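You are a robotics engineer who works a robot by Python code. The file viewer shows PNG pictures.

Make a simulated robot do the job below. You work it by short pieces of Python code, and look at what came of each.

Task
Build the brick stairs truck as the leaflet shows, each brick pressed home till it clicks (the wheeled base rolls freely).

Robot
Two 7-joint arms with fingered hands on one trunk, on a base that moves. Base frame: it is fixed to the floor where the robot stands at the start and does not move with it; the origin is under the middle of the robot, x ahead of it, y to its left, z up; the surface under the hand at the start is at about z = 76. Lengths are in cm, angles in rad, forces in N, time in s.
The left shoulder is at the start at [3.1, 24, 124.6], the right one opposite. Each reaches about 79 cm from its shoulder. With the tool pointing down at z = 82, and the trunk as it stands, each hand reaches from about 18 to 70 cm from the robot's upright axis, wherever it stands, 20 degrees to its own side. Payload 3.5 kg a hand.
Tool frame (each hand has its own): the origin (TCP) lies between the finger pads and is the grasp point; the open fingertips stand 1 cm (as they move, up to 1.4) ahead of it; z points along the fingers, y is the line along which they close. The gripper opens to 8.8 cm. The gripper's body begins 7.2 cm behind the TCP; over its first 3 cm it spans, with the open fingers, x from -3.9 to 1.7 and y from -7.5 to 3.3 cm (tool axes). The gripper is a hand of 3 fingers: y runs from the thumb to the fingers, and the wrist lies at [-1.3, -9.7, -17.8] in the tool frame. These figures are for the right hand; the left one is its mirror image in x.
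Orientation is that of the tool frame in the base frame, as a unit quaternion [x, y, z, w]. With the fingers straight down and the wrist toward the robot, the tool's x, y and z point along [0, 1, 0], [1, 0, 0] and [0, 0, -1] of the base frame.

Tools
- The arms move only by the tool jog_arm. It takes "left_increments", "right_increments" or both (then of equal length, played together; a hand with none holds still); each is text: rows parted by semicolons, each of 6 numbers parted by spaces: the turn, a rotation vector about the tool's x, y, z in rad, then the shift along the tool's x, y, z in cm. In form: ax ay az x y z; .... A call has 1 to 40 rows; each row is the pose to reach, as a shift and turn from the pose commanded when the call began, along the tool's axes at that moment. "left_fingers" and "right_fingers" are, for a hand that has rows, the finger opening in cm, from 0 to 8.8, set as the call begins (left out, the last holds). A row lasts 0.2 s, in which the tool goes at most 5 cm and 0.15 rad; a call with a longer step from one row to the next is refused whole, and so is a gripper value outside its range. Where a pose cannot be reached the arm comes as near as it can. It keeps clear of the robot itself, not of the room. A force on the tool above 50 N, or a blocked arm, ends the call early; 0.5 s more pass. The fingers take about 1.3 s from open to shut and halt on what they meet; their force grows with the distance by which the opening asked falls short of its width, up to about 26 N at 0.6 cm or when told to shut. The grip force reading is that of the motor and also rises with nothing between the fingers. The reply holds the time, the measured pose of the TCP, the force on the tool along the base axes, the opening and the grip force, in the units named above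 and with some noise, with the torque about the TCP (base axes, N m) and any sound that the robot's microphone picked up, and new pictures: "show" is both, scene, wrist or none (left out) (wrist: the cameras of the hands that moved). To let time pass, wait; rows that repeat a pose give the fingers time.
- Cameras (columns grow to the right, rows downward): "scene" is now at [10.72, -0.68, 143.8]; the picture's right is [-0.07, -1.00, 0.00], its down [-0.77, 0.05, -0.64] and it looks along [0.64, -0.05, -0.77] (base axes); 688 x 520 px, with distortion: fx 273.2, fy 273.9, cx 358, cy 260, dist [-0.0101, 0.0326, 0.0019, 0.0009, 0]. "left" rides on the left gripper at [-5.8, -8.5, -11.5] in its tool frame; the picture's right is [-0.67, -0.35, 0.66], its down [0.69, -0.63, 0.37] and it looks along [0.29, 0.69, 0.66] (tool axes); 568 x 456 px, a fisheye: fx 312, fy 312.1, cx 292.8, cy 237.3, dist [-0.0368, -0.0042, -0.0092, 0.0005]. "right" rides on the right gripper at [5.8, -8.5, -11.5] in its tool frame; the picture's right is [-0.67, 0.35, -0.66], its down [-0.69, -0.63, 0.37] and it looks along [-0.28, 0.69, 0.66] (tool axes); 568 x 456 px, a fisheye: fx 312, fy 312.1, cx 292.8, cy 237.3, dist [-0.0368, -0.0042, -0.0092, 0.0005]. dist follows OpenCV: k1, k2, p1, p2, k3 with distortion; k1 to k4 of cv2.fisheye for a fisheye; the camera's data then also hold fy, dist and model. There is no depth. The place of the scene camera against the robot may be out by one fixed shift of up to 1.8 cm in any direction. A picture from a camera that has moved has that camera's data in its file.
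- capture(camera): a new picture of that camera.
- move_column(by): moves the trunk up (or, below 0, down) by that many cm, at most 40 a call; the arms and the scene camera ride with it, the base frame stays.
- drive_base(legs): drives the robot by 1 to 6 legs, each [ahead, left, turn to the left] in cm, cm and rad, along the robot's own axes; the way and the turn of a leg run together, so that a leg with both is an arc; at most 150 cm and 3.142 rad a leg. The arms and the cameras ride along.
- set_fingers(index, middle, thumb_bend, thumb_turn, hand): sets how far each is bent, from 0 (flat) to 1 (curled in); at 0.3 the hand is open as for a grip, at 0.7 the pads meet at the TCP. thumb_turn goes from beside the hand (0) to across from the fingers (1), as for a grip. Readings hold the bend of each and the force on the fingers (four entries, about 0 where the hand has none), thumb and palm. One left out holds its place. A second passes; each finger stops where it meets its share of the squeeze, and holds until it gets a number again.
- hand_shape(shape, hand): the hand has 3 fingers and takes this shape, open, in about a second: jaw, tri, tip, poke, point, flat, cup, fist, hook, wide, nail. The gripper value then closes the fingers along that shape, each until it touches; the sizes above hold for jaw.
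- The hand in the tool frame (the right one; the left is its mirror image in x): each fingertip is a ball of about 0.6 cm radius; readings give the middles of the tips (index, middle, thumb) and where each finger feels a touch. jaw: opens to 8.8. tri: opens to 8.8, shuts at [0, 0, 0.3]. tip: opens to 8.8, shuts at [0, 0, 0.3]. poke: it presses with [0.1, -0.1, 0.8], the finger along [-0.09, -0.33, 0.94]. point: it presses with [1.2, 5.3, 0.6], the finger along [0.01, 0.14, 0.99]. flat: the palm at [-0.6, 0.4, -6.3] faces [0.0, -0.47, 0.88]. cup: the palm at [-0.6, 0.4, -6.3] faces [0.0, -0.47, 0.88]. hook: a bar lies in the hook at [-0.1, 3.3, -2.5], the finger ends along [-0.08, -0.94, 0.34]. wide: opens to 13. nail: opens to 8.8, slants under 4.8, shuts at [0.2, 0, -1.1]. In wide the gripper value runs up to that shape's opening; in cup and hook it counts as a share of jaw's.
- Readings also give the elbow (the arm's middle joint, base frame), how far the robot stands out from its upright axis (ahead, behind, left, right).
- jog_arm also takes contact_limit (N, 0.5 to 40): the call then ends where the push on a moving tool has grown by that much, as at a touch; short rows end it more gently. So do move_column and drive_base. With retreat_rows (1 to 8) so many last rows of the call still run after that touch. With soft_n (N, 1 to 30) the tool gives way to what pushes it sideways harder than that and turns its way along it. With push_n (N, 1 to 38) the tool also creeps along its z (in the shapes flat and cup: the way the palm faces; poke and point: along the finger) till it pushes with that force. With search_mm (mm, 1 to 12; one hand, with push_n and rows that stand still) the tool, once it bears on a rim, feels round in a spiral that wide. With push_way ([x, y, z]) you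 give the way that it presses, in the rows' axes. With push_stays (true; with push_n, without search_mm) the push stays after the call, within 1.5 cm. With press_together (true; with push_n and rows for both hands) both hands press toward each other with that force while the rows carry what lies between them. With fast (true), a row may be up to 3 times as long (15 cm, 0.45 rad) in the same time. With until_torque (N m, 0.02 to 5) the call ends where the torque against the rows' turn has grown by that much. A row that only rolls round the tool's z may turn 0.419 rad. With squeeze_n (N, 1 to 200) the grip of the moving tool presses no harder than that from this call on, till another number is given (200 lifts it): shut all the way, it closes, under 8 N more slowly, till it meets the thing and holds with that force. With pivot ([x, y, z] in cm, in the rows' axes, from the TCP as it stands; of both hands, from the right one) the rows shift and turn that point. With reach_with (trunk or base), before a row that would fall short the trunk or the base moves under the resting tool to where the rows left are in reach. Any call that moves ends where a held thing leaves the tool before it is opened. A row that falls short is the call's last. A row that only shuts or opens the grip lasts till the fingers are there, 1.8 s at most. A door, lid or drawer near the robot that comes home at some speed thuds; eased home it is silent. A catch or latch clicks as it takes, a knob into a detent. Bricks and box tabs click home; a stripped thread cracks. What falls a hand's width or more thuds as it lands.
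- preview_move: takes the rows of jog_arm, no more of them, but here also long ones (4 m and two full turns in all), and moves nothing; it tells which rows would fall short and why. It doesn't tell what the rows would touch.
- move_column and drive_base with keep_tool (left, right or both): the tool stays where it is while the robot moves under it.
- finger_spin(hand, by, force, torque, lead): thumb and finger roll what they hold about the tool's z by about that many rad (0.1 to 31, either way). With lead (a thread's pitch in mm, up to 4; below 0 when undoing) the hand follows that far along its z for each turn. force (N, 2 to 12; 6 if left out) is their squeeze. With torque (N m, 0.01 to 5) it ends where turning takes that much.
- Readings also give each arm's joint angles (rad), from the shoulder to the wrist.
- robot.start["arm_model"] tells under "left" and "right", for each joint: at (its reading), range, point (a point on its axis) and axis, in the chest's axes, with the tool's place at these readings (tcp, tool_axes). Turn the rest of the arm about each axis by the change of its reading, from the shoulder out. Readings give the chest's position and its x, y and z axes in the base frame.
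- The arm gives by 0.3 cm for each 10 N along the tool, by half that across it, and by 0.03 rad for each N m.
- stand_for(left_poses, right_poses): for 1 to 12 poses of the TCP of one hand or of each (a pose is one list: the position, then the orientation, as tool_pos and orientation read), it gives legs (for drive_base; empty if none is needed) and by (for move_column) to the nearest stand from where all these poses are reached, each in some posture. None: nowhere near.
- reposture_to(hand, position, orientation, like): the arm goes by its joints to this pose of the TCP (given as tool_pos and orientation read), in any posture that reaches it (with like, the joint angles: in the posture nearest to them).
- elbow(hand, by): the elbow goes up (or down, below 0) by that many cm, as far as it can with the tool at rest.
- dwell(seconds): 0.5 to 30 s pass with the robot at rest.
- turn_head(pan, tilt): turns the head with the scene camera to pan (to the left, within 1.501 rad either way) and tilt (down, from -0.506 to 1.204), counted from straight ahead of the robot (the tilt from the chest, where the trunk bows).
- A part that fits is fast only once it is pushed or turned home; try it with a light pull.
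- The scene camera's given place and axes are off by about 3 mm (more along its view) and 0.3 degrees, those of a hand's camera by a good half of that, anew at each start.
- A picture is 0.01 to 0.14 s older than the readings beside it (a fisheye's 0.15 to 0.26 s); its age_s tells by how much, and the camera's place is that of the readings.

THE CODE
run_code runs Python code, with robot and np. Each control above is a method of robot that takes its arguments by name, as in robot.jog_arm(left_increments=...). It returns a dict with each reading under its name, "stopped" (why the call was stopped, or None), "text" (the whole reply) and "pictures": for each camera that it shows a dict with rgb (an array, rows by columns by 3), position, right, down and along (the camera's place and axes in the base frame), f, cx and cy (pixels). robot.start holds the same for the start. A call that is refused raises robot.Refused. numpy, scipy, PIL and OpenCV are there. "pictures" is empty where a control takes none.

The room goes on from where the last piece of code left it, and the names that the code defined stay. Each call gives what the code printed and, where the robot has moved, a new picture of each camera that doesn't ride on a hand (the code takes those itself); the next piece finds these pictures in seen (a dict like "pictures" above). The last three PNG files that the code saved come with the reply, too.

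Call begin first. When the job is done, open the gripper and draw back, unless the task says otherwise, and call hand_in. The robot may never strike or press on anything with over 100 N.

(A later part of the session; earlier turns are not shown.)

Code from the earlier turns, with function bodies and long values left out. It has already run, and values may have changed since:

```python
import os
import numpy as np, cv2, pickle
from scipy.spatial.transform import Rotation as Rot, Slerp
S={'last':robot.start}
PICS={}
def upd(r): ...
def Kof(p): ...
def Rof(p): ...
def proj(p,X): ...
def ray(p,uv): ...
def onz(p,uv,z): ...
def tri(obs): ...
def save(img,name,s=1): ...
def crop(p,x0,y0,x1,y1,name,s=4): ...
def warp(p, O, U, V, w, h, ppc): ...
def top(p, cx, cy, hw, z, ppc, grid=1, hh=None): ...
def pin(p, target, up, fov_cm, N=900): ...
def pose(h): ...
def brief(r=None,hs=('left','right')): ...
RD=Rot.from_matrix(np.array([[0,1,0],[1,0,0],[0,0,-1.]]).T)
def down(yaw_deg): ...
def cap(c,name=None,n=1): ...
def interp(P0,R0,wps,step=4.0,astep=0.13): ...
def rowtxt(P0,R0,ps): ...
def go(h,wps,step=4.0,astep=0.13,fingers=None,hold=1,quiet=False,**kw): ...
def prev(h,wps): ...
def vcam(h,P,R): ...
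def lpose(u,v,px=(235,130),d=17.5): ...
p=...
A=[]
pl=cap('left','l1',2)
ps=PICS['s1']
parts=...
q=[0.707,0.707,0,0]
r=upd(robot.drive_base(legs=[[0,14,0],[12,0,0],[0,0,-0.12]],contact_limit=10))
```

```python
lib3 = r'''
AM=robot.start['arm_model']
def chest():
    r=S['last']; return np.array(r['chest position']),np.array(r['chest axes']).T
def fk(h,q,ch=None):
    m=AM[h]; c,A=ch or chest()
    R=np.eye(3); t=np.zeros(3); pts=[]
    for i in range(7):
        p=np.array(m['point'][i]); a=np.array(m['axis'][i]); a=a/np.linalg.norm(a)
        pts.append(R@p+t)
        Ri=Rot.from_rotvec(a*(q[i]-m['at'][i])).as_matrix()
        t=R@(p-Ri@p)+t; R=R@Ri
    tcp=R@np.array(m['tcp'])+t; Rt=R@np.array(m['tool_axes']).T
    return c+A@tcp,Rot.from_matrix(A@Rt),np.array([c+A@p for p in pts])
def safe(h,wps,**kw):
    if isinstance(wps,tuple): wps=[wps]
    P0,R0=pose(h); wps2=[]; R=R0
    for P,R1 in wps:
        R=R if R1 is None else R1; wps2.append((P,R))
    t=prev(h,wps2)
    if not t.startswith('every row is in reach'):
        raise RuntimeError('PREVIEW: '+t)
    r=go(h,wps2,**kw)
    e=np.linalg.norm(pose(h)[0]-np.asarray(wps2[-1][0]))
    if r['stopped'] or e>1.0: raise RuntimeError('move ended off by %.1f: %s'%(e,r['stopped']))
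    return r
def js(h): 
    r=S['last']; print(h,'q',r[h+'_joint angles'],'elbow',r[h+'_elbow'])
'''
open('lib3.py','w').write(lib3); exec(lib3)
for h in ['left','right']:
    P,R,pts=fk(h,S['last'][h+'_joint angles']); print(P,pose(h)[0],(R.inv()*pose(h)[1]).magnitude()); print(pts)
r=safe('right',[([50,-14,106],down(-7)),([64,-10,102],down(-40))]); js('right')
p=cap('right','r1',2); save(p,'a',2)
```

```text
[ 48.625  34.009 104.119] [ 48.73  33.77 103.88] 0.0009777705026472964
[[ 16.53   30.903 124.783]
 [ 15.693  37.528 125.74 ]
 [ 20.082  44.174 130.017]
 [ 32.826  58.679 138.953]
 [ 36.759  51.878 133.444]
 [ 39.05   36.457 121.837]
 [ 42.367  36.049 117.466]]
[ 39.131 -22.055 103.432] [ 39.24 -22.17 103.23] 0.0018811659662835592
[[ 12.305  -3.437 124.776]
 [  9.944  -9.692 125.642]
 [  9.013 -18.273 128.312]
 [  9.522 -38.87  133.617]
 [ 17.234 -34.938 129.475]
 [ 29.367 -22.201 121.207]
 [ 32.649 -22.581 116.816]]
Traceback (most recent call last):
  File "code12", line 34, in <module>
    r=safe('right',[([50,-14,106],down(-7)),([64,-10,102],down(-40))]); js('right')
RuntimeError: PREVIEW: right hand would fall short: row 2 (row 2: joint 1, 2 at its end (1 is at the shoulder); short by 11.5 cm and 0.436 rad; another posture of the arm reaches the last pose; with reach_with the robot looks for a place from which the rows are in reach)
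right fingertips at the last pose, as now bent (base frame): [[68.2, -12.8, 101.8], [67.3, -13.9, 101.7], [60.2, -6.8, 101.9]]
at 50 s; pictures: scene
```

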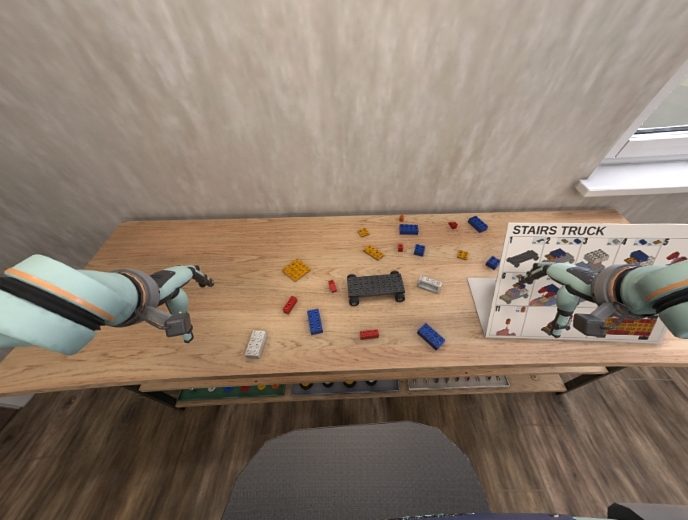

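```python
lib4 = r'''
from scipy.optimize import least_squares
def _rot(a,th):
    K=np.array([[0,-a[2],a[1]],[a[2],0,-a[0]],[-a[1],a[0],0]]); return np.eye(3)+np.sin(th)*K+(1-np.cos(th))*K@K
def fkj(h,q,ch):
    m=AM[h]; c,A=ch
    R=np.eye(3); t=np.zeros(3); pts=[]; ax=[]
    for i in range(7):
        p=np.array(m['point'][i]); a=np.array(m['axis'][i]); a=a/np.linalg.norm(a)
        pts.append(R@p+t); ax.append(R@a)
        Ri=_rot(a,q[i]-m['at'][i]); t=R@(p-Ri@p)+t; R=R@Ri
    tcp=c+A@(R@np.array(m['tcp'])+t); Rt=A@R@np.array(m['tool_axes']).T
    pts=c+np.array(pts)@A.T; ax=np.array(ax)@A.T
    J=np.vstack([np.cross(ax,tcp-pts).T,ax.T*20])
    return tcp,Rt,pts,J
def ik(h,P,R,q0,ch=None,it=80,mid=0.0):
    ch=ch or chest(); q=np.array(q0,float); rg=np.array(AM[h]['range']); Rm=R.as_matrix()
    for k in range(it):
        t,Rt,pts,J=fkj(h,q,ch)
        e=np.r_[np.asarray(P)-t,Rot.from_matrix(Rm@Rt.T).as_rotvec()*20]
        if np.linalg.norm(e)<0.01 and (mid==0 or k>40): break
        Ji=J.T@np.linalg.inv(J@J.T+1.0*np.eye(6)); dq=Ji@e
        if mid and k<40:
            x=(q-rg.mean(1))/(rg[:,1]-rg[:,0])*2
            dq+=(np.eye(7)-np.linalg.pinv(J)@J)@(-mid*x**3)
        dq*=min(1,0.25/np.abs(dq).max()); q=np.clip(q+dq,rg[:,0],rg[:,1])
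    marg=np.minimum(q-rg[:,0],rg[:,1]-q)
    return q,np.linalg.norm(e),pts,marg
def iks(h,P,R,n=25,ch=None,show=True,mid=0.0):
    rng=np.random.default_rng(0); rg=np.array(AM[h]['range']); out=[]
    for i in range(n):
        q,e,pts,m=ik(h,P,R,rng.uniform(rg[:,0],rg[:,1])*0.7,ch,mid=mid)
        if e<0.1 and not any(np.abs(q-o[0]).max()<0.15 for o in out): out.append((q,pts,m))
    out.sort(key=lambda o:o[1][3][2])
    if show:
        for q,pts,m in out: print(np.round(q,2),'elb',pts[3].round(0),'marg %.2f j%d'%(m.min(),m.argmin()+1))
    return out
'''
open('lib4.py','w').write(lib4); exec(lib4)
print('work'); o=iks('right',[66,-2,80],down(-3),40)
print('high'); o=iks('right',[60,-8,98],down(-7),40)
print('left'); o=iks('left',[66,8,80],down(-50),40)
```

```text
work
[ 0.52 -0.12 -0.06  1.17  0.13 -1.16  0.54] elb [28. -7. 99.] marg 0.28 j2
[ 0.51 -0.16 -0.01  1.17  2.61  1.15  3.  ] elb [28. -6. 99.] marg 0.00 j7
[ 0.54  0.03 -0.3   1.18  0.27 -1.19  0.74] elb [ 29. -11.  99.] marg 0.43 j2
[ 0.53 -0.29  0.2   1.18 -0.02 -1.11  0.32] elb [ 28.  -3. 100.] marg 0.11 j2
[ 0.58  0.14 -0.47  1.18  2.86  1.19 -2.91] elb [ 30. -13. 100.] marg 0.00 j5
[ 0.54 -0.34  0.3   1.18  2.48  1.08  2.79] elb [ 28.  -1. 100.] marg 0.06 j2
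[ 0.56 -0.37  0.36  1.18 -0.11 -1.07  0.19] elb [ 28.  -0. 101.] marg 0.03 j2
[ 0.69  0.3  -0.77  1.19  0.52 -1.16  1.12] elb [ 32. -17. 103.] marg 0.70 j2
[ 0.77  0.37 -0.93  1.19  0.6  -1.12  1.24] elb [ 33. -19. 105.] marg 0.77 j2
[ 0.89  0.44 -1.16  1.2   0.68 -1.06  1.4 ] elb [ 35. -20. 107.] marg 0.85 j2
[ 1.04  0.49 -1.44  1.2   0.76 -0.97  1.58] elb [ 38. -20. 111.] marg 0.89 j2
[ 1.08  0.49 -1.52  1.2  -2.86  0.94 -2.01] elb [ 38. -20. 112.] marg 0.00 j5
[ 1.15  0.49 -1.64  1.2   0.8  -0.89  1.71] elb [ 39. -20. 114.] marg 0.89 j2
[ 1.29  0.47 -1.88  1.2   0.83 -0.79  1.87] elb [ 41. -18. 117.] marg 0.69 j3
[ 1.61  0.2  -2.57  1.18 -2.61  0.46 -0.88] elb [ 44. -10. 123.] marg 0.00 j3
high
[ 0.49  0.07 -0.11  1.9   0.69 -2.07  0.95] elb [ 27. -12.  99.] marg 0.47 j2
[ 0.51 -0.28  0.17  1.9   0.35 -1.98  0.53] elb [ 27.  -3. 100.] marg 0.12 j2
[ 0.54 -0.4   0.29  1.9   2.13  1.92  2.28] elb [ 27.   1. 101.] marg 0.00 j2
[ 0.54 -0.4   0.29  1.9   0.23 -1.92  0.38] elb [ 27.   1. 101.] marg 0.00 j2
[ 0.66  0.6  -0.55  1.91  1.02 -1.9   1.43] elb [ 30. -26. 106.] marg 0.61 j4
[ 0.76  0.74 -0.72  1.91  1.08 -1.79  1.54] elb [ 31. -29. 110.] marg 0.60 j4
[ 1.07  0.95 -1.15  1.93  1.13 -1.52  1.73] elb [ 34. -31. 119.] marg 0.59 j4
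[ 1.12  0.96 -1.22  1.93 -2.86  1.47 -2.24] elb [ 34. -31. 120.] marg 0.00 j5
[ 1.25  0.99 -1.38  1.93 -2.8   1.38 -2.12] elb [ 35. -31. 123.] marg 0.07 j5
[ 1.34  1.   -1.51  1.93  1.12 -1.31  1.85] elb [ 35. -31. 125.] marg 0.58 j4
[ 1.81  0.91 -2.11  1.92 -2.6   0.94 -1.53] elb [ 38. -26. 135.] marg 0.26 j5
[ 2.11  0.62 -2.57  1.91 -2.65  0.6  -0.92] elb [ 40. -16. 141.] marg 0.00 j3
left
[ 0.64 -0.14 -0.09  0.98  0.59 -1.14 -0.21] elb [ 35.  29. 101.] marg 0.26 j2
[ 0.64 -0.24  0.12  0.98  0.47 -1.16 -0.33] elb [ 34.  26. 102.] marg 0.16 j2
[ 0.7   0.07 -0.49  0.98  0.81 -1.03  0.02] elb [ 38.  33. 102.] marg 0.47 j2
[ 0.71  0.08 -0.51  0.99 -2.86  1.02  2.63] elb [ 38.  33. 102.] marg 0.00 j5
[ 0.67 -0.35  0.35  0.98  0.33 -1.18 -0.47] elb [ 33.  24. 102.] marg 0.05 j2
[ 0.78  0.19 -0.75  0.99 -2.69  0.92  2.81] elb [ 40.  35. 104.] marg 0.17 j5
[ 0.8   0.2  -0.79  0.99  0.96 -0.9   0.17] elb [ 40.  36. 104.] marg 0.60 j2
[ 0.86  0.26 -0.95  0.99  1.02 -0.83  0.25] elb [ 42.  36. 106.] marg 0.66 j2
[ 0.88  0.27 -1.    1.   -2.52  0.8   3.  ] elb [ 42.  37. 106.] marg 0.01 j7
[ 0.94  0.31 -1.15  1.    1.1  -0.73  0.34] elb [ 43.  37. 108.] marg 0.71 j2
[ 1.06  0.35 -1.39  1.    1.17 -0.6   0.45] elb [ 45.  37. 110.] marg 0.75 j2
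[ 1.06  0.35 -1.39  1.   -2.28  0.6  -3.  ] elb [ 45.  37. 110.] marg 0.00 j7
[ 1.18  0.36 -1.64  1.    1.24 -0.46  0.56] elb [ 47.  36. 113.] marg 0.76 j2
[ 1.47  0.23 -2.27  0.99  1.   -0.08  1.23] elb [ 48.  31. 119.] marg 0.29 j3
[ 1.48  0.22 -2.29  0.99 -2.25  0.07 -1.86] elb [ 48.  30. 119.] marg 0.27 j3
[ 1.51  0.2  -2.36  0.99 -2.86  0.04 -1.16] elb [ 48.  30. 120.] marg 0.00 j5
[ 1.52  0.18 -2.4   0.99  2.86  0.04 -0.57] elb [ 48.  29. 120.] marg 0.00 j5
at 50 s; pictures: none, as the robot has not moved
```

```python
def path_check(h,q1):
    q0=np.array(S['last'][h+'_joint angles'])
    for s in np.linspace(0,1,6):
        t,Rt,pts,J=fkj(h,q0+(np.array(q1)-q0)*s,chest()); print('  tcp',t.round(0),'elb',pts[3].round(0),'wr',pts[5].round(0))
P=[56,-6,104]; R=down(-7)
q,e,pts,m=ik('right',P,R,[0.66,0.6,-0.55,1.91,1.02,-1.9,1.43]); print(q,e,m.min())
path_check('right',q)
P=[60,34,102]; R=down(-7)
ql,e,pts,m=ik('left',P,R,[0.66,0.6,-0.55,1.91,1.02,-1.9,1.43]); print(ql,e,m.min())
path_check('left',ql)
```

```text
[ 0.71   0.584 -0.5    2.117  1.296 -2.296  1.716] 0.0032311851733152624 0.3961175123714842
  tcp [ 39. -22. 103.] elb [ 10. -39. 134.] wr [ 29. -22. 121.]
  tcp [ 41. -30. 105.] elb [  5. -40. 127.] wr [ 30. -26. 121.]
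  tcp [ 42. -32. 103.] elb [  6. -39. 119.] wr [ 32. -27. 119.]
  tcp [ 46. -27. 100.] elb [ 11. -37. 111.] wr [ 37. -25. 118.]
  tcp [ 52. -18. 100.] elb [ 21. -32. 106.] wr [ 42. -17. 118.]
  tcp [ 56.  -6. 104.] elb [ 31. -25. 107.] wr [ 46.  -6. 122.]
[ 0.471  0.874 -0.311  2.163  1.264 -1.924  1.379] 0.001295457976247247 0.34997614362064633
  tcp [ 49.  34. 104.] elb [ 33.  59. 139.] wr [ 39.  36. 122.]
  tcp [ 54.  45. 109.] elb [ 26.  64. 137.] wr [ 41.  43. 125.]
  tcp [ 55.  52. 110.] elb [ 22.  67. 130.] wr [ 42.  47. 125.]
  tcp [ 56.  53. 107.] elb [ 22.  67. 121.] wr [ 44.  49. 123.]
  tcp [ 58.  46. 103.] elb [ 27.  64. 113.] wr [ 47.  45. 120.]
  tcp [ 60.  34. 102.] elb [ 34.  57. 108.] wr [ 51.  36. 120.]
at 50 s; pictures: none, as the robot has not moved
```

```python
safe('right',[([48,-12,108],down(-7))]); js('right')
P=[57,-4,106]; R=down(-7)
q,e,pts,m=ik('right',P,R,[0.66,0.6,-0.55,1.91,1.02,-1.9,1.43]); print(q,e,m.min())
path_check('right',q)
r=upd(robot.reposture_to(hand='right',position=P,orientation=list(R.as_quat()),like=list(q))); brief(r); js('right')
P=[62,36,102]
ql,e,pts,m=ik('left',P,R,[0.66,0.6,-0.55,1.91,1.02,-1.9,1.43])
r=upd(robot.reposture_to(hand='left',position=P,orientation=list(R.as_quat()),like=list(ql))); brief(r); js('left')
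```

```text
right at [ 47.98 -12.07 107.87] err [-0.02 -0.07 -0.13] ang 0.006 F [0.0, -0.8, -1.0] w 8.35 g 0.1 stop: None
right q [-0.876, 2.457, 0.867, 2.346, 1.304, -1.007, 1.96] elbow [24.02, -31.38, 141.71]
[ 0.796  0.525 -0.509  2.072  1.366 -2.399  1.796] 0.009434128393351485 0.44152524149191263
  tcp [ 48. -12. 108.] elb [ 24. -31. 142.] wr [ 38. -12. 126.]
  tcp [ 49. -28. 115.] elb [ 14. -37. 138.] wr [ 37. -22. 130.]
  tcp [ 46. -36. 113.] elb [  9. -40. 129.] wr [ 36. -29. 128.]
  tcp [ 48. -34. 107.] elb [ 13. -39. 117.] wr [ 38. -28. 124.]
  tcp [ 53. -22. 103.] elb [ 22. -34. 109.] wr [ 44. -20. 121.]
  tcp [ 57.  -4. 106.] elb [ 34. -23. 108.] wr [ 47.  -4. 124.]
Traceback (most recent call last):
  File "code15", line 6, in <module>
    r=upd(robot.reposture_to(hand='right',position=P,orientation=list(R.as_quat()),like=list(q))); brief(r); js('right')
          ~~~~~~~~~~~~~~~~~~^^^^^^^^^^^^^^^^^^^^^^^^^^^^^^^^^^^^^^^^^^^^^^^^^^^^^^^^^^^^^^^^^^^^
Refused: it found no way there; nothing moved
at 52 s; pictures: scene
```

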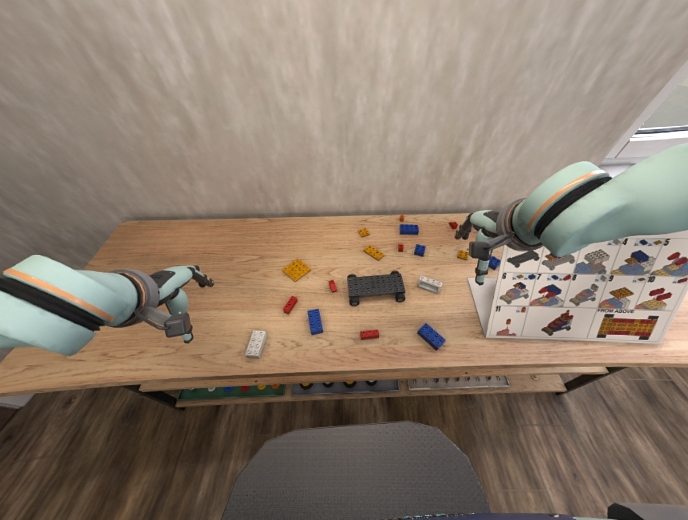

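```python
r=upd(robot.elbow(hand='right',by=-30)); print(r['stopped']); js('right'); print(pose('right')[0])
r=upd(robot.elbow(hand='left',by=-30)); print(r['stopped']); js('left'); print(pose('left')[0])
```

```text
None
right q [-1.136, 2.382, 1.15, 2.339, 1.342, -1.168, 1.915] elbow [23.75, -33.54, 138.08]
[ 48.02 -12.07 107.96]
None
left q [-1.145, 2.278, 0.955, 2.51, 1.052, -1.14, 2.054] elbow [32.53, 59.68, 137.05]
[ 48.72  34.04 103.8 ]
at 53 s; pictures: scene
```

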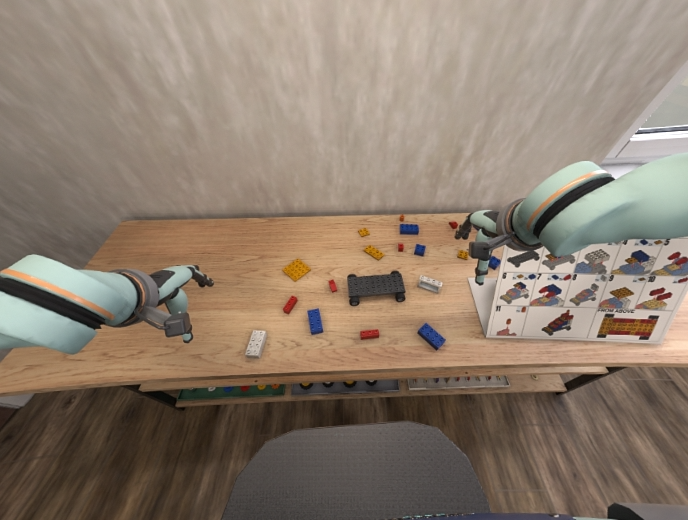

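```python
def jmove(h,q1,n=1):
    q0=np.array(S['last'][h+'_joint angles'])
    for i in range(1,n+1):
        q=q0+(np.array(q1)-q0)*i/n
        P,R,pts=fk(h,q)
        r=upd(robot.reposture_to(hand=h,position=[float(x) for x in P],orientation=[float(x) for x in R.as_quat()],like=[float(x) for x in q]))
        print(h,'at',pose(h)[0],r['stopped'],np.array(r[h+'_joint angles']))
        if r['stopped']: raise RuntimeError(r['stopped'])
P=[55,-4,110]; R=down(-7)
q,e,pts,m=ik('right',P,R,[0.66,0.6,-0.55,1.91,1.02,-1.9,1.43]); print(q,e,m.min())
path_check('right',q)
P=[62,36,104]
ql,e,pts,m=ik('left',P,R,[0.66,0.6,-0.55,1.91,1.02,-1.9,1.43]); path_check('left',ql)
jmove('left',ql,3)
```

```text
[ 0.884  0.592 -0.501  2.163  1.668 -2.615  2.06 ] 7.151464671465005e-05 0.24734303653707457
  tcp [ 48. -12. 108.] elb [ 24. -33. 138.] wr [ 38. -12. 126.]
  tcp [ 47. -29. 115.] elb [ 13. -37. 137.] wr [ 36. -22. 130.]
  tcp [ 44. -37. 114.] elb [  8. -40. 129.] wr [ 34. -28. 130.]
  tcp [ 45. -34. 108.] elb [ 12. -39. 117.] wr [ 37. -28. 126.]
  tcp [ 51. -21. 106.] elb [ 23. -35. 110.] wr [ 43. -20. 124.]
  tcp [ 55.  -4. 110.] elb [ 35. -25. 111.] wr [ 45.  -4. 128.]
  tcp [ 49.  34. 104.] elb [ 33.  60. 137.] wr [ 39.  37. 122.]
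  tcp [ 54.  45. 110.] elb [ 26.  64. 136.] wr [ 41.  43. 125.]
  tcp [ 55.  53. 111.] elb [ 21.  67. 130.] wr [ 43.  48. 126.]
  tcp [ 57.  55. 108.] elb [ 22.  67. 122.] wr [ 45.  50. 124.]
  tcp [ 59.  48. 105.] elb [ 27.  64. 114.] wr [ 48.  47. 122.]
  tcp [ 62.  36. 104.] elb [ 35.  58. 110.] wr [ 53.  38. 122.]
left at [ 55.32  51.32 111.26] None [-0.545  1.794  0.52   2.377  1.159 -1.421  1.785]
left at [ 57.25  53.5  106.85] None [-0.066  1.388  0.164  2.238  1.246 -1.635  1.562]
left at [ 62.    36.06 103.96] None [ 0.522  0.962 -0.284  2.105  1.351 -1.873  1.326]
at 58 s; pictures: scene
```

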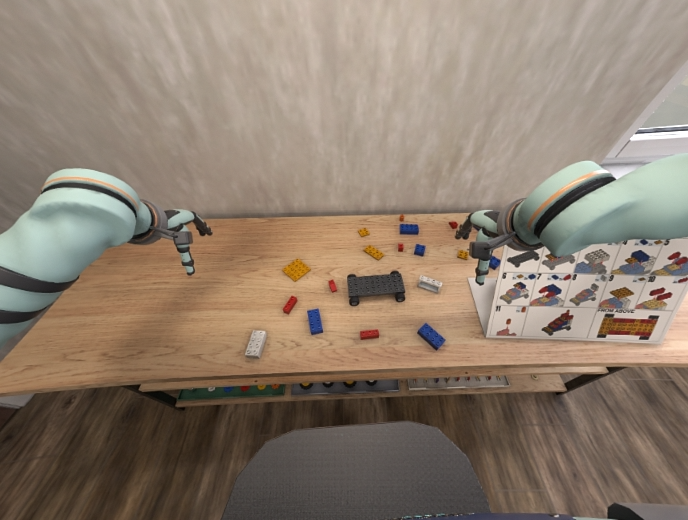

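```python
jmove('right',q,4)
r=safe('right',[([66,-6,102],down(-35))]); js('right')
p=cap('right','r1',2); save(p,'a',2)
```

```text
right at [ 46.28 -31.66 115.29] None [-0.744  1.923  0.85   2.299  1.419 -1.536  1.95 ]
right at [ 43.55 -36.71 111.21] None [-0.183  1.527  0.379  2.251  1.52  -1.85   1.983]
right at [ 49.49 -24.99 105.48] None [ 0.384  1.107 -0.136  2.215  1.573 -2.169  2.03 ]
right at [ 55.09  -4.06 110.1 ] None [ 0.937  0.677 -0.581  2.175  1.651 -2.491  2.059]
right at [ 65.85  -5.74 101.97] err [-0.15  0.26 -0.03] ang 0.007 F [-0.5, 0.1, 0.3] w 8.35 g 0.0 stop: None
right q [0.993, 0.489, -0.723, 1.613, 1.194, -2.274, 2.129] elbow [37.64, -20.88, 111.58]
at 66 s; pictures: scene, a.png
```

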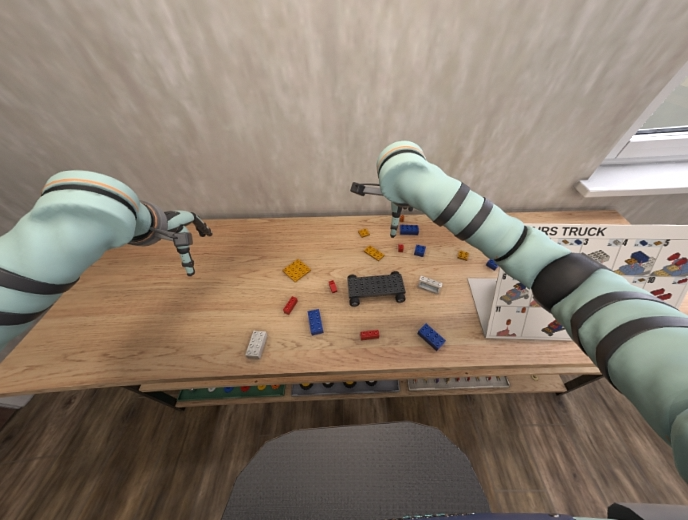

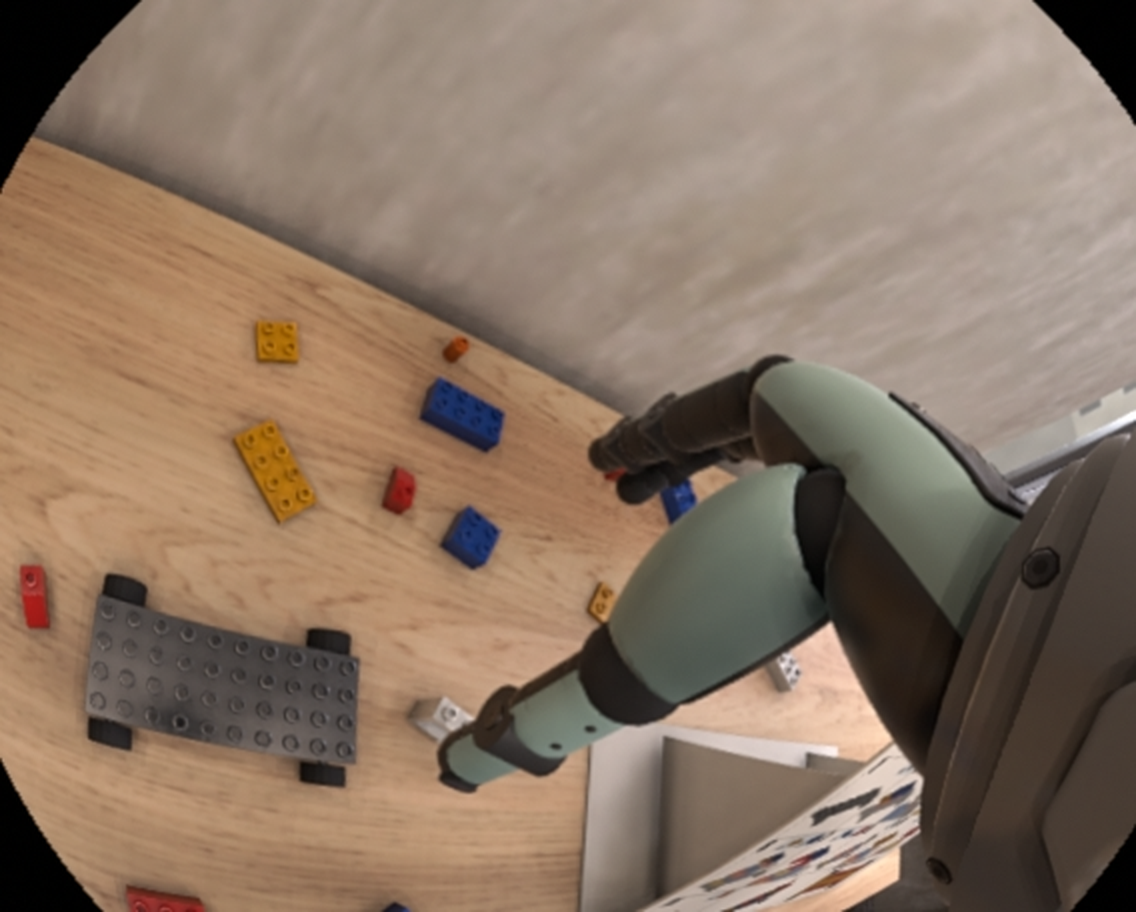

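```python
for k in ['r0','lt0','lb2','r1']:
    p=PICS[k]
    if 'tp' in p: print(k,p['tR'].inv().apply(p['position']-p['tp']),(p['tR'].inv().as_matrix()@Rof(p)).round(3).tolist())
r=safe('right',[([72,-16,98],down(-65))]); js('right')
p=cap('right','r2',2); save(p,'a',2)
save(top(p,76,-45,35,76,18,5,24),'b')
```

```text
lt0 [  5.767  -8.44  -11.514] [[-0.67, -0.686, -0.283], [0.349, -0.628, 0.695], [-0.655, 0.367, 0.661]]
lb2 [  5.721  -8.494 -11.495] [[-0.67, -0.686, -0.284], [0.35, -0.629, 0.694], [-0.655, 0.366, 0.662]]
r1 [  5.81   -8.667 -11.356] [[-0.67, -0.686, -0.285], [0.346, -0.628, 0.698], [-0.657, 0.369, 0.657]]
right at [ 72.07 -16.2   98.06] err [ 0.07 -0.2   0.06] ang 0.006 F [-0.6, 1.0, -0.9] w 8.35 g 0.1 stop: None
right q [1.105, 0.431, -0.696, 1.03, 1.005, -2.089, 2.234] elbow [39.89, -18.85, 113.92]
at 67 s; pictures: scene, a.png, b.png
```

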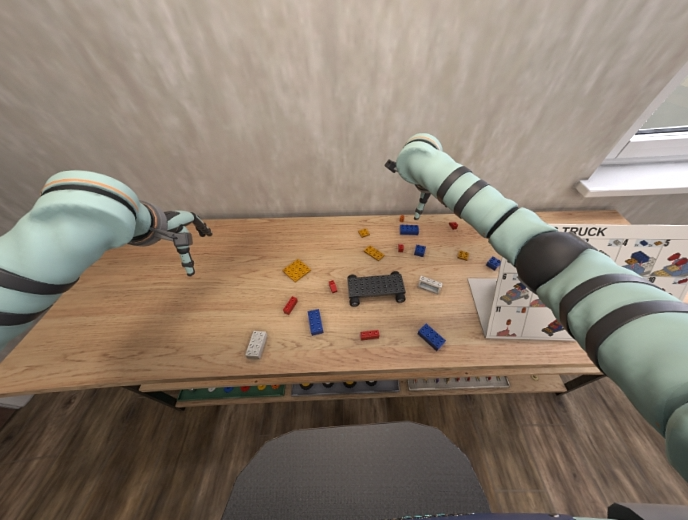

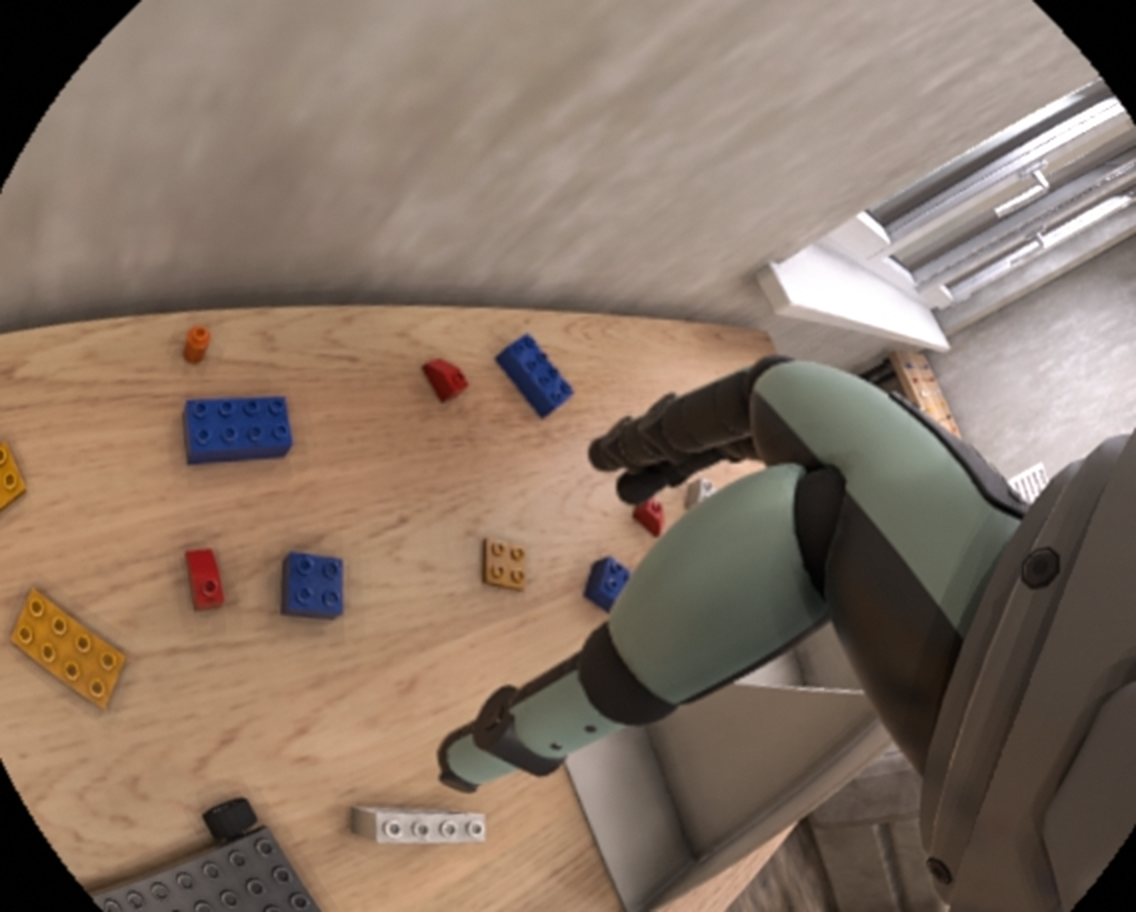

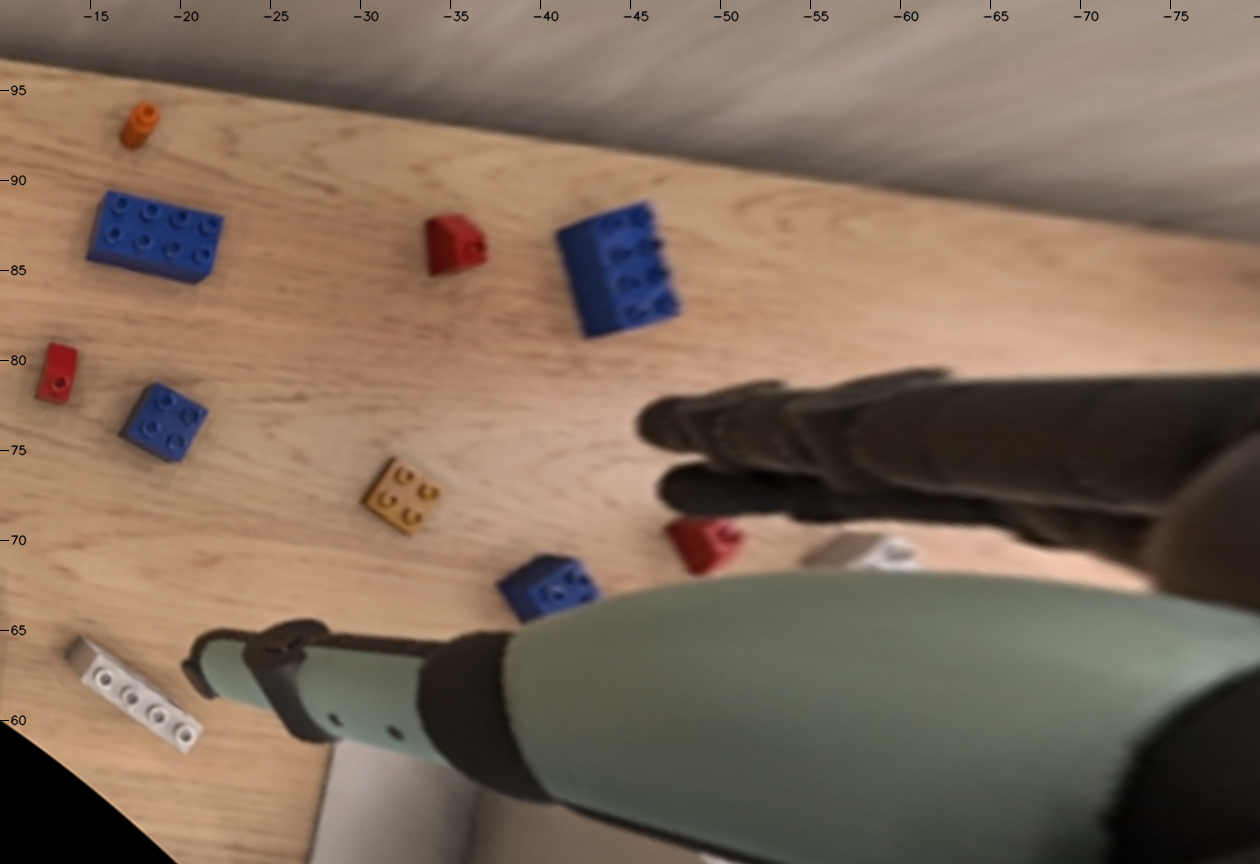

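```python
def settle(h,P,R,tol=0.04,atol=0.003,n=4,**kw):
    for i in range(n):
        p,r=pose(h)
        if np.linalg.norm(p-P)<tol and (r.inv()*R).magnitude()<atol: break
        go(h,(P,R),hold=2,quiet=True,**kw)
    p,r=pose(h); return np.round(p-P,3),np.round((r*R.inv()).as_rotvec(),4)
safe('right',[([66,-4,92],down(-30))])
P=np.array([66,-4,88.]); R=down(-30)
safe('right',[(P,R)])
for i in range(4):
    r=upd(robot.dwell(seconds=0.5)); p,rr=pose('right'); print('dw',p-P,(rr*R.inv()).as_rotvec())
    go('right',(P,R),hold=2,quiet=True); p,rr=pose('right'); print('go',p-P,(rr*R.inv()).as_rotvec())
upd(robot.dwell(seconds=0.5))
p=cap('right','c0',2); save(p,'a',2); print(p['tR'].inv().apply(p['position']-p['tp']))
save(top(p,65,-1,12,78.8,50,1,8),'b')
```

```text
right at [65.98 -3.94 92.2 ] err [-0.02  0.06  0.2 ] ang 0.008 F [0.3, 0.5, 0.6] w 8.35 g 0.1 stop: None
right at [66.07 -4.12 87.79] err [ 0.07 -0.12 -0.21] ang 0.007 F [0.0, -0.7, 0.4] w 8.35 g 0.0 stop: None
dw [ 0.06 -0.13 -0.18] [-0.001  0.006  0.   ]
go [ 0.08 -0.05  0.04] [-0.003 -0.002  0.007]
dw [ 0.08 -0.05  0.04] [-0.003 -0.002  0.007]
go [-0.1  -0.11 -0.01] [ 0.004 -0.002  0.   ]
dw [-0.1  -0.11 -0.01] [ 0.004 -0.002  0.   ]
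go [-0.02  0.11 -0.06] [-0.006  0.003  0.   ]
dw [-0.02  0.11 -0.05] [-0.005  0.001  0.002]
go [ 0.   -0.01 -0.06] [0.003 0.002 0.   ]
[  6.016  -8.58  -11.498]
at 76 s; pictures: scene, a.png, b.png
```

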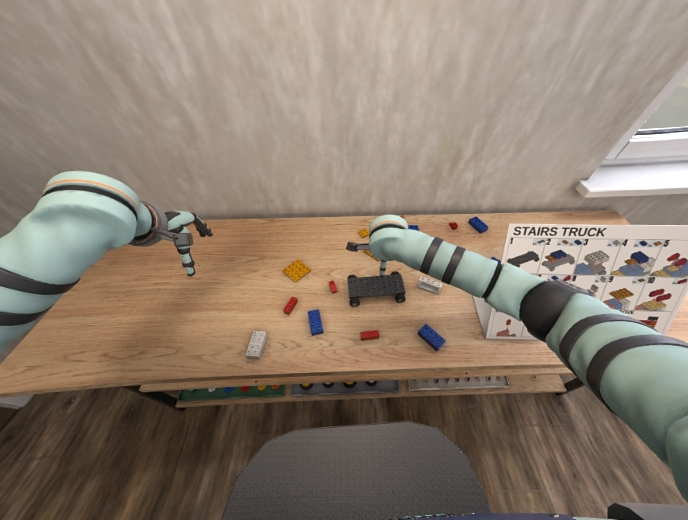

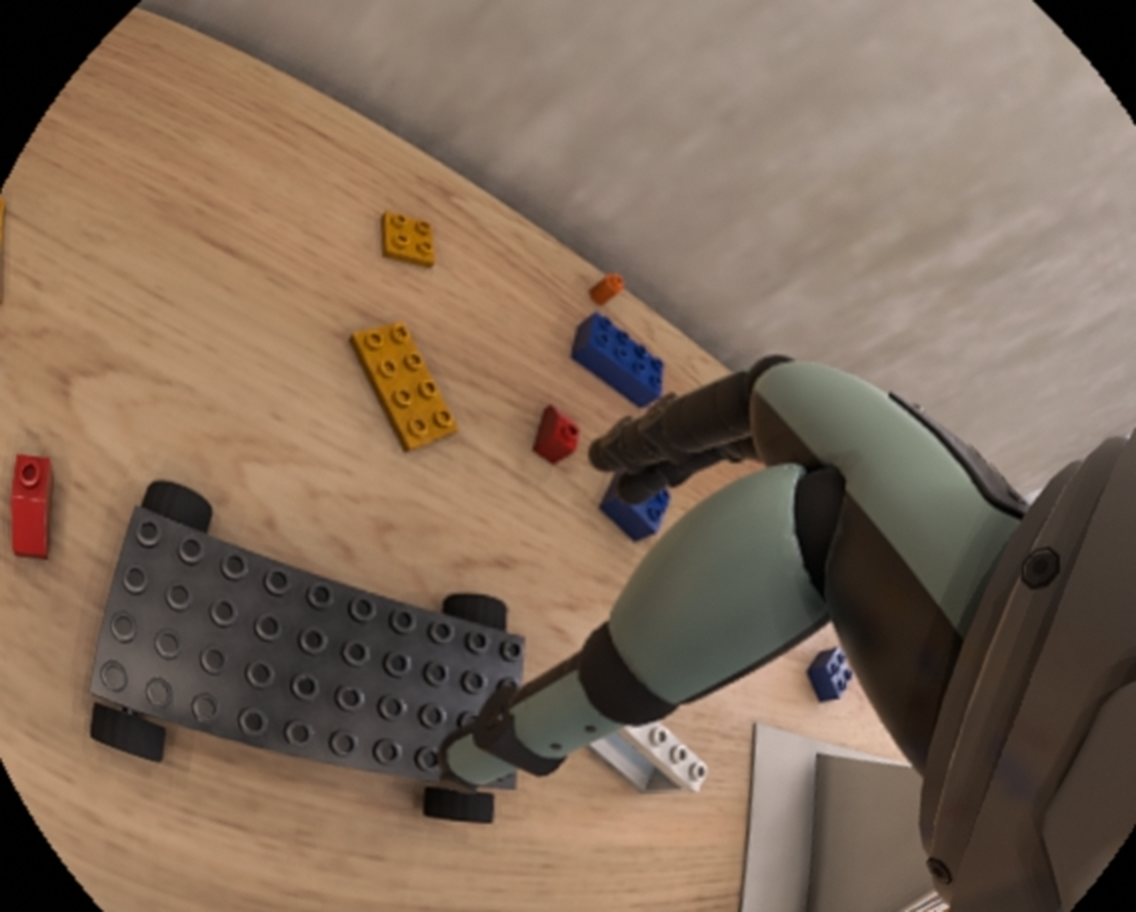

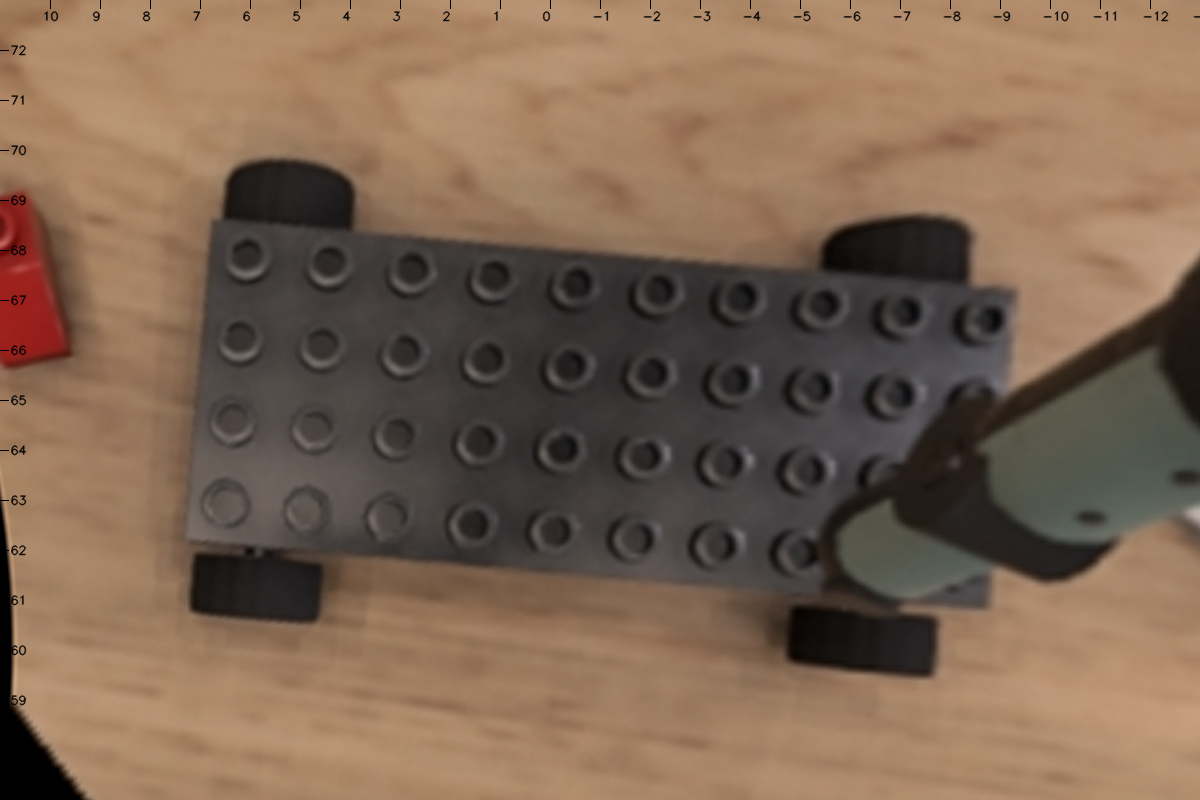

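```python
def gray(p): return cv2.cvtColor(p['rgb'],cv2.COLOR_RGB2GRAY).astype(np.float32)
ref=PICS['c0']; g0=gray(ref)
pts0=np.float32([[75,265],[190,165],[205,120],[130,320],[220,400],[300,145],[16,232],[400,380]]).reshape(-1,1,2)
for i,rows in enumerate(['0 0 0 0 0 0;0 0 0 0 0 0']*3+['0 0 0 0.1 0 0;0 0 0 0.1 0 0']*2+['0 0 0 -0.1 0 0;0 0 0 -0.1 0 0']*2+['0 0 0 0 0 -3;0 0 0 0 0 0;0 0 0 0 0 0']*2):
    upd(robot.jog_arm(right_increments=rows)); upd(robot.dwell(seconds=0.5))
    p=cap('right')
    p1,st,_=cv2.calcOpticalFlowPyrLK(g0.astype(np.uint8),gray(p).astype(np.uint8),pts0,None,winSize=(25,25))
    X=onz(ref,pts0.reshape(-1,2),77)
    pred=proj(p,X)-pts0.reshape(-1,2)
    print(rows[:14],'tcp',p['tp']-ref['tp'],'cam',(p['position']-ref['position']).round(2),'flow',(p1-pts0).reshape(-1,2).mean(0).round(2),'pred',pred.mean(0).round(2),S['last']['right_joint angles'])
```

```text
0 0 0 0 0 0;0  tcp [0. 0. 0.] cam [0. 0. 0.] flow [0.12 0.14] pred [-0.02 -0.  ] [0.887, 0.435, -0.956, 1.393, 0.817, -1.724, 1.932]
0 0 0 0 0 0;0  tcp [0. 0. 0.] cam [0. 0. 0.] flow [0.09 0.1 ] pred [-0.02 -0.  ] [0.887, 0.435, -0.956, 1.393, 0.817, -1.724, 1.932]
0 0 0 0 0 0;0  tcp [0. 0. 0.] cam [0. 0. 0.] flow [0.21 0.25] pred [ 0.01 -0.01] [0.887, 0.435, -0.956, 1.393, 0.817, -1.724, 1.932]
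0 0 0 0.1 0 0; tcp [ 0.08 -0.01  0.09] cam [ 0.11  0.11 -0.06] flow [0.47 1.53] pred [1.26 1.23] [0.888, 0.431, -0.956, 1.388, 0.817, -1.723, 1.93]
0 0 0 0.1 0 0; tcp [0.2  0.22 0.01] cam [ 0.03  0.   -0.04] flow [1.59 2.25] pred [0.01 0.18] [0.89, 0.428, -0.956, 1.384, 0.817, -1.723, 1.93]
0 0 0 -0.1 0 0 tcp [0.14 0.05 0.  ] cam [ 0.12 -0.04  0.03] flow [0.13 1.73] pred [-0.65  1.44] [0.888, 0.431, -0.955, 1.388, 0.817, -1.724, 1.93]
0 0 0 -0.1 0 0 tcp [0.1  0.03 0.02] cam [-0.08 -0.08  0.01] flow [0.63 0.76] pred [-0.7  -0.94] [0.887, 0.433, -0.955, 1.391, 0.817, -1.724, 1.932]
0 0 0 0 0 -3;0 tcp [0.11 0.11 0.14] cam [-0.03  0.03  0.13] flow [0.26 1.52] pred [-0.14  0.52] [0.895, 0.438, -0.962, 1.395, 0.827, -1.728, 1.939]
0 0 0 0 0 -3;0 tcp [0.06 0.1  0.12] cam [-0.09 -0.05 -0.05] flow [0.49 1.13] pred [ 0.04 -1.06] [0.887, 0.433, -0.953, 1.391, 0.815, -1.724, 1.929]
at 86 s; pictures: scene
```

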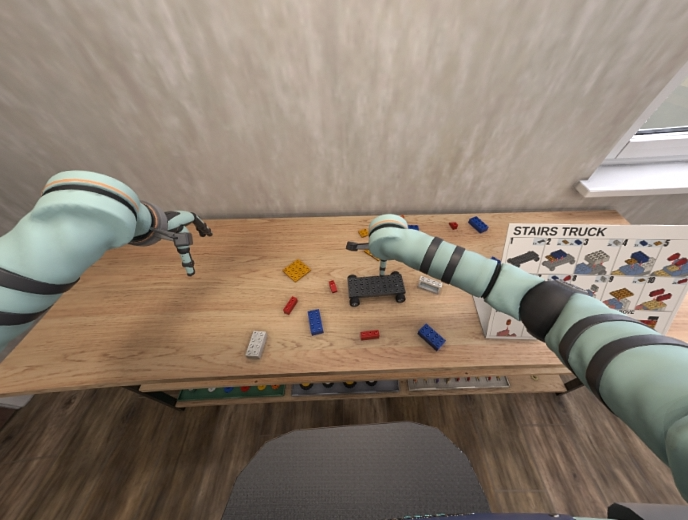

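```python
import shutil,importlib
print(shutil.which('gcc'),shutil.which('cc'),[ (m,importlib.util.find_spec(m) is not None) for m in ['numba','torch','skimage','matplotlib','sklearn']],os.cpu_count())
lib5 = r'''
CMD={}; NC={}; LOG=[]
def resync(h):
    CMD[h]=pose(h); NC[h]=1
def blend(h):
    P,R=CMD[h]; p,r=pose(h)
    e=p-P; a=(r*R.inv()).as_rotvec()
    LOG.append((h,P.copy(),R,p,r,np.array(S['last'][h+'_joint angles']),chest()))
    if np.linalg.norm(e)>0.6 or np.linalg.norm(a)>0.04:
        print('!! cmd differs',h,e,a); return
    NC[h]+=1; g=max(1/NC[h],0.12)
    CMD[h]=(P+g*e,Rot.from_rotvec(g*a)*R)
def go(h,wps,step=4.0,astep=0.13,fingers=None,hold=1,quiet=False,free=True,**kw):
    if isinstance(wps,tuple): wps=[wps]
    P0,R0=CMD[h]
    ps=interp(P0,R0,wps,step,astep); ps+= [ps[-1]]*hold
    r=None
    while ps:
        P0,R0=CMD[h]
        chunk,ps=ps[:38],ps[38:]
        a={h+'_increments':rowtxt(P0,R0,chunk)}
        if fingers is not None: a[h+'_fingers']=fingers
        r=upd(robot.jog_arm(**a,**kw))
        if r['stopped']: resync(h); break
        CMD[h]=chunk[-1]
        if 'push_n' in kw or 'soft_n' in kw: resync(h)
    P,R=pose(h); Pt,Rt=chunk[-1]
    if np.linalg.norm(P-Pt)>1.0 and not r['stopped']: resync(h)
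    elif free and not r['stopped'] and 'push_n' not in kw: blend(h)
    if not quiet or r['stopped']:
        print(h,'at',P,'err',np.round(P-Pt,2),'ang %.3f'%(R.inv()*Rt).magnitude(),'F',r[h+'_ft_force'],'w',r[h+'_width'],'g',r[h+'_gripper_force'],'stop:',r['stopped'])
    return r
def prev(h,wps):
    if isinstance(wps,tuple): wps=[wps]
    P0,R0=CMD[h]
    r=robot.preview_move(**{h+'_increments':rowtxt(P0,R0,[(np.asarray(P,float),R) for P,R in wps])})
    return r['text']
def shot(h,name=None,n=1,wait=0.5):
    if wait: upd(robot.dwell(seconds=wait))
    p=cap(h,name,n); p['cp'],p['cR']=CMD[h]; p['q']=np.array(S['last'][h+'_joint angles']); p['ch']=chest()
    return p
def tilt(yaw,ty=0,tx=0): return Rot.from_euler('z',yaw,degrees=True)*Rot.from_euler('yx',[ty,tx],degrees=True)*RD
'''
open('lib5.py','w').write(lib5); exec(lib5)
resync('left'); resync('right')
cal=[([66,-8,86],tilt(-30)),([64,-8,85],tilt(0)),([66,-7,86],tilt(25)),([70,-2,86],tilt(50)),([65,-6,87],tilt(0,-20)),([65,-6,87],tilt(0,0,20)),([65,-8,87],tilt(-10,0,-20)),([62,-6,88],tilt(-10,12)),([60,-6,86],tilt(-60)),([64,-8,93],tilt(-10))]
for i,(P,R) in enumerate(cal):
    try: safe('right',(P,R))
    except RuntimeError as e: print(i,e); continue
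    shot('right','cr%d'%i,2)
js('right')
save(np.vstack([np.hstack([PICS['cr%d'%i]['rgb'] if 'cr%d'%i in PICS else 0*p['rgb'] for i in range(k,k+3)]) for k in (0,3,6)]),'a')
```

```text
None None [('numba', False), ('torch', False), ('skimage', False), ('matplotlib', False), ('sklearn', False)] 2
right at [65.81 -8.02 85.99] err [-0.19 -0.02 -0.01] ang 0.004 F [-0.3, -0.3, -0.5] w 8.35 g 0.0 stop: None
right at [63.8  -8.07 85.04] err [-0.2  -0.07  0.04] ang 0.011 F [0.2, 0.5, 0.3] w 8.35 g 0.1 stop: None
right at [66.1  -7.07 85.85] err [ 0.1  -0.07 -0.15] ang 0.002 F [-0.1, 0.0, 0.4] w 8.35 g 0.0 stop: None
right at [70.3  -1.95 85.88] err [ 0.3   0.05 -0.12] ang 0.003 F [0.1, 0.4, 0.3] w 8.35 g 0.0 stop: None
right at [65.05 -5.94 87.1 ] err [0.05 0.06 0.1 ] ang 0.005 F [0.6, -0.1, 0.4] w 8.35 g 0.0 stop: None
right at [65.   -5.92 87.08] err [0.   0.08 0.08] ang 0.004 F [-0.3, -0.8, -0.7] w 8.35 g 0.0 stop: None
right at [65.14 -7.83 87.07] err [0.14 0.17 0.07] ang 0.003 F [0.5, 0.1, 0.1] w 8.35 g 0.0 stop: None
right at [61.94 -6.14 88.11] err [-0.06 -0.14  0.11] ang 0.007 F [0.7, -0.2, 0.6] w 8.35 g 0.1 stop: None
right at [60.06 -5.98 85.89] err [ 0.06  0.02 -0.11] ang 0.005 F [-0.3, -0.1, 0.5] w 8.35 g 0.0 stop: None
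right at [64.11 -8.06 93.02] err [ 0.11 -0.06  0.02] ang 0.006 F [0.5, 0.7, 0.2] w 8.35 g 0.0 stop: None
right q [0.826, 0.693, -0.862, 1.682, 0.939, -1.562, 1.515] elbow [32.78, -27.26, 109.67]
at 106 s; pictures: scene, a.png
```

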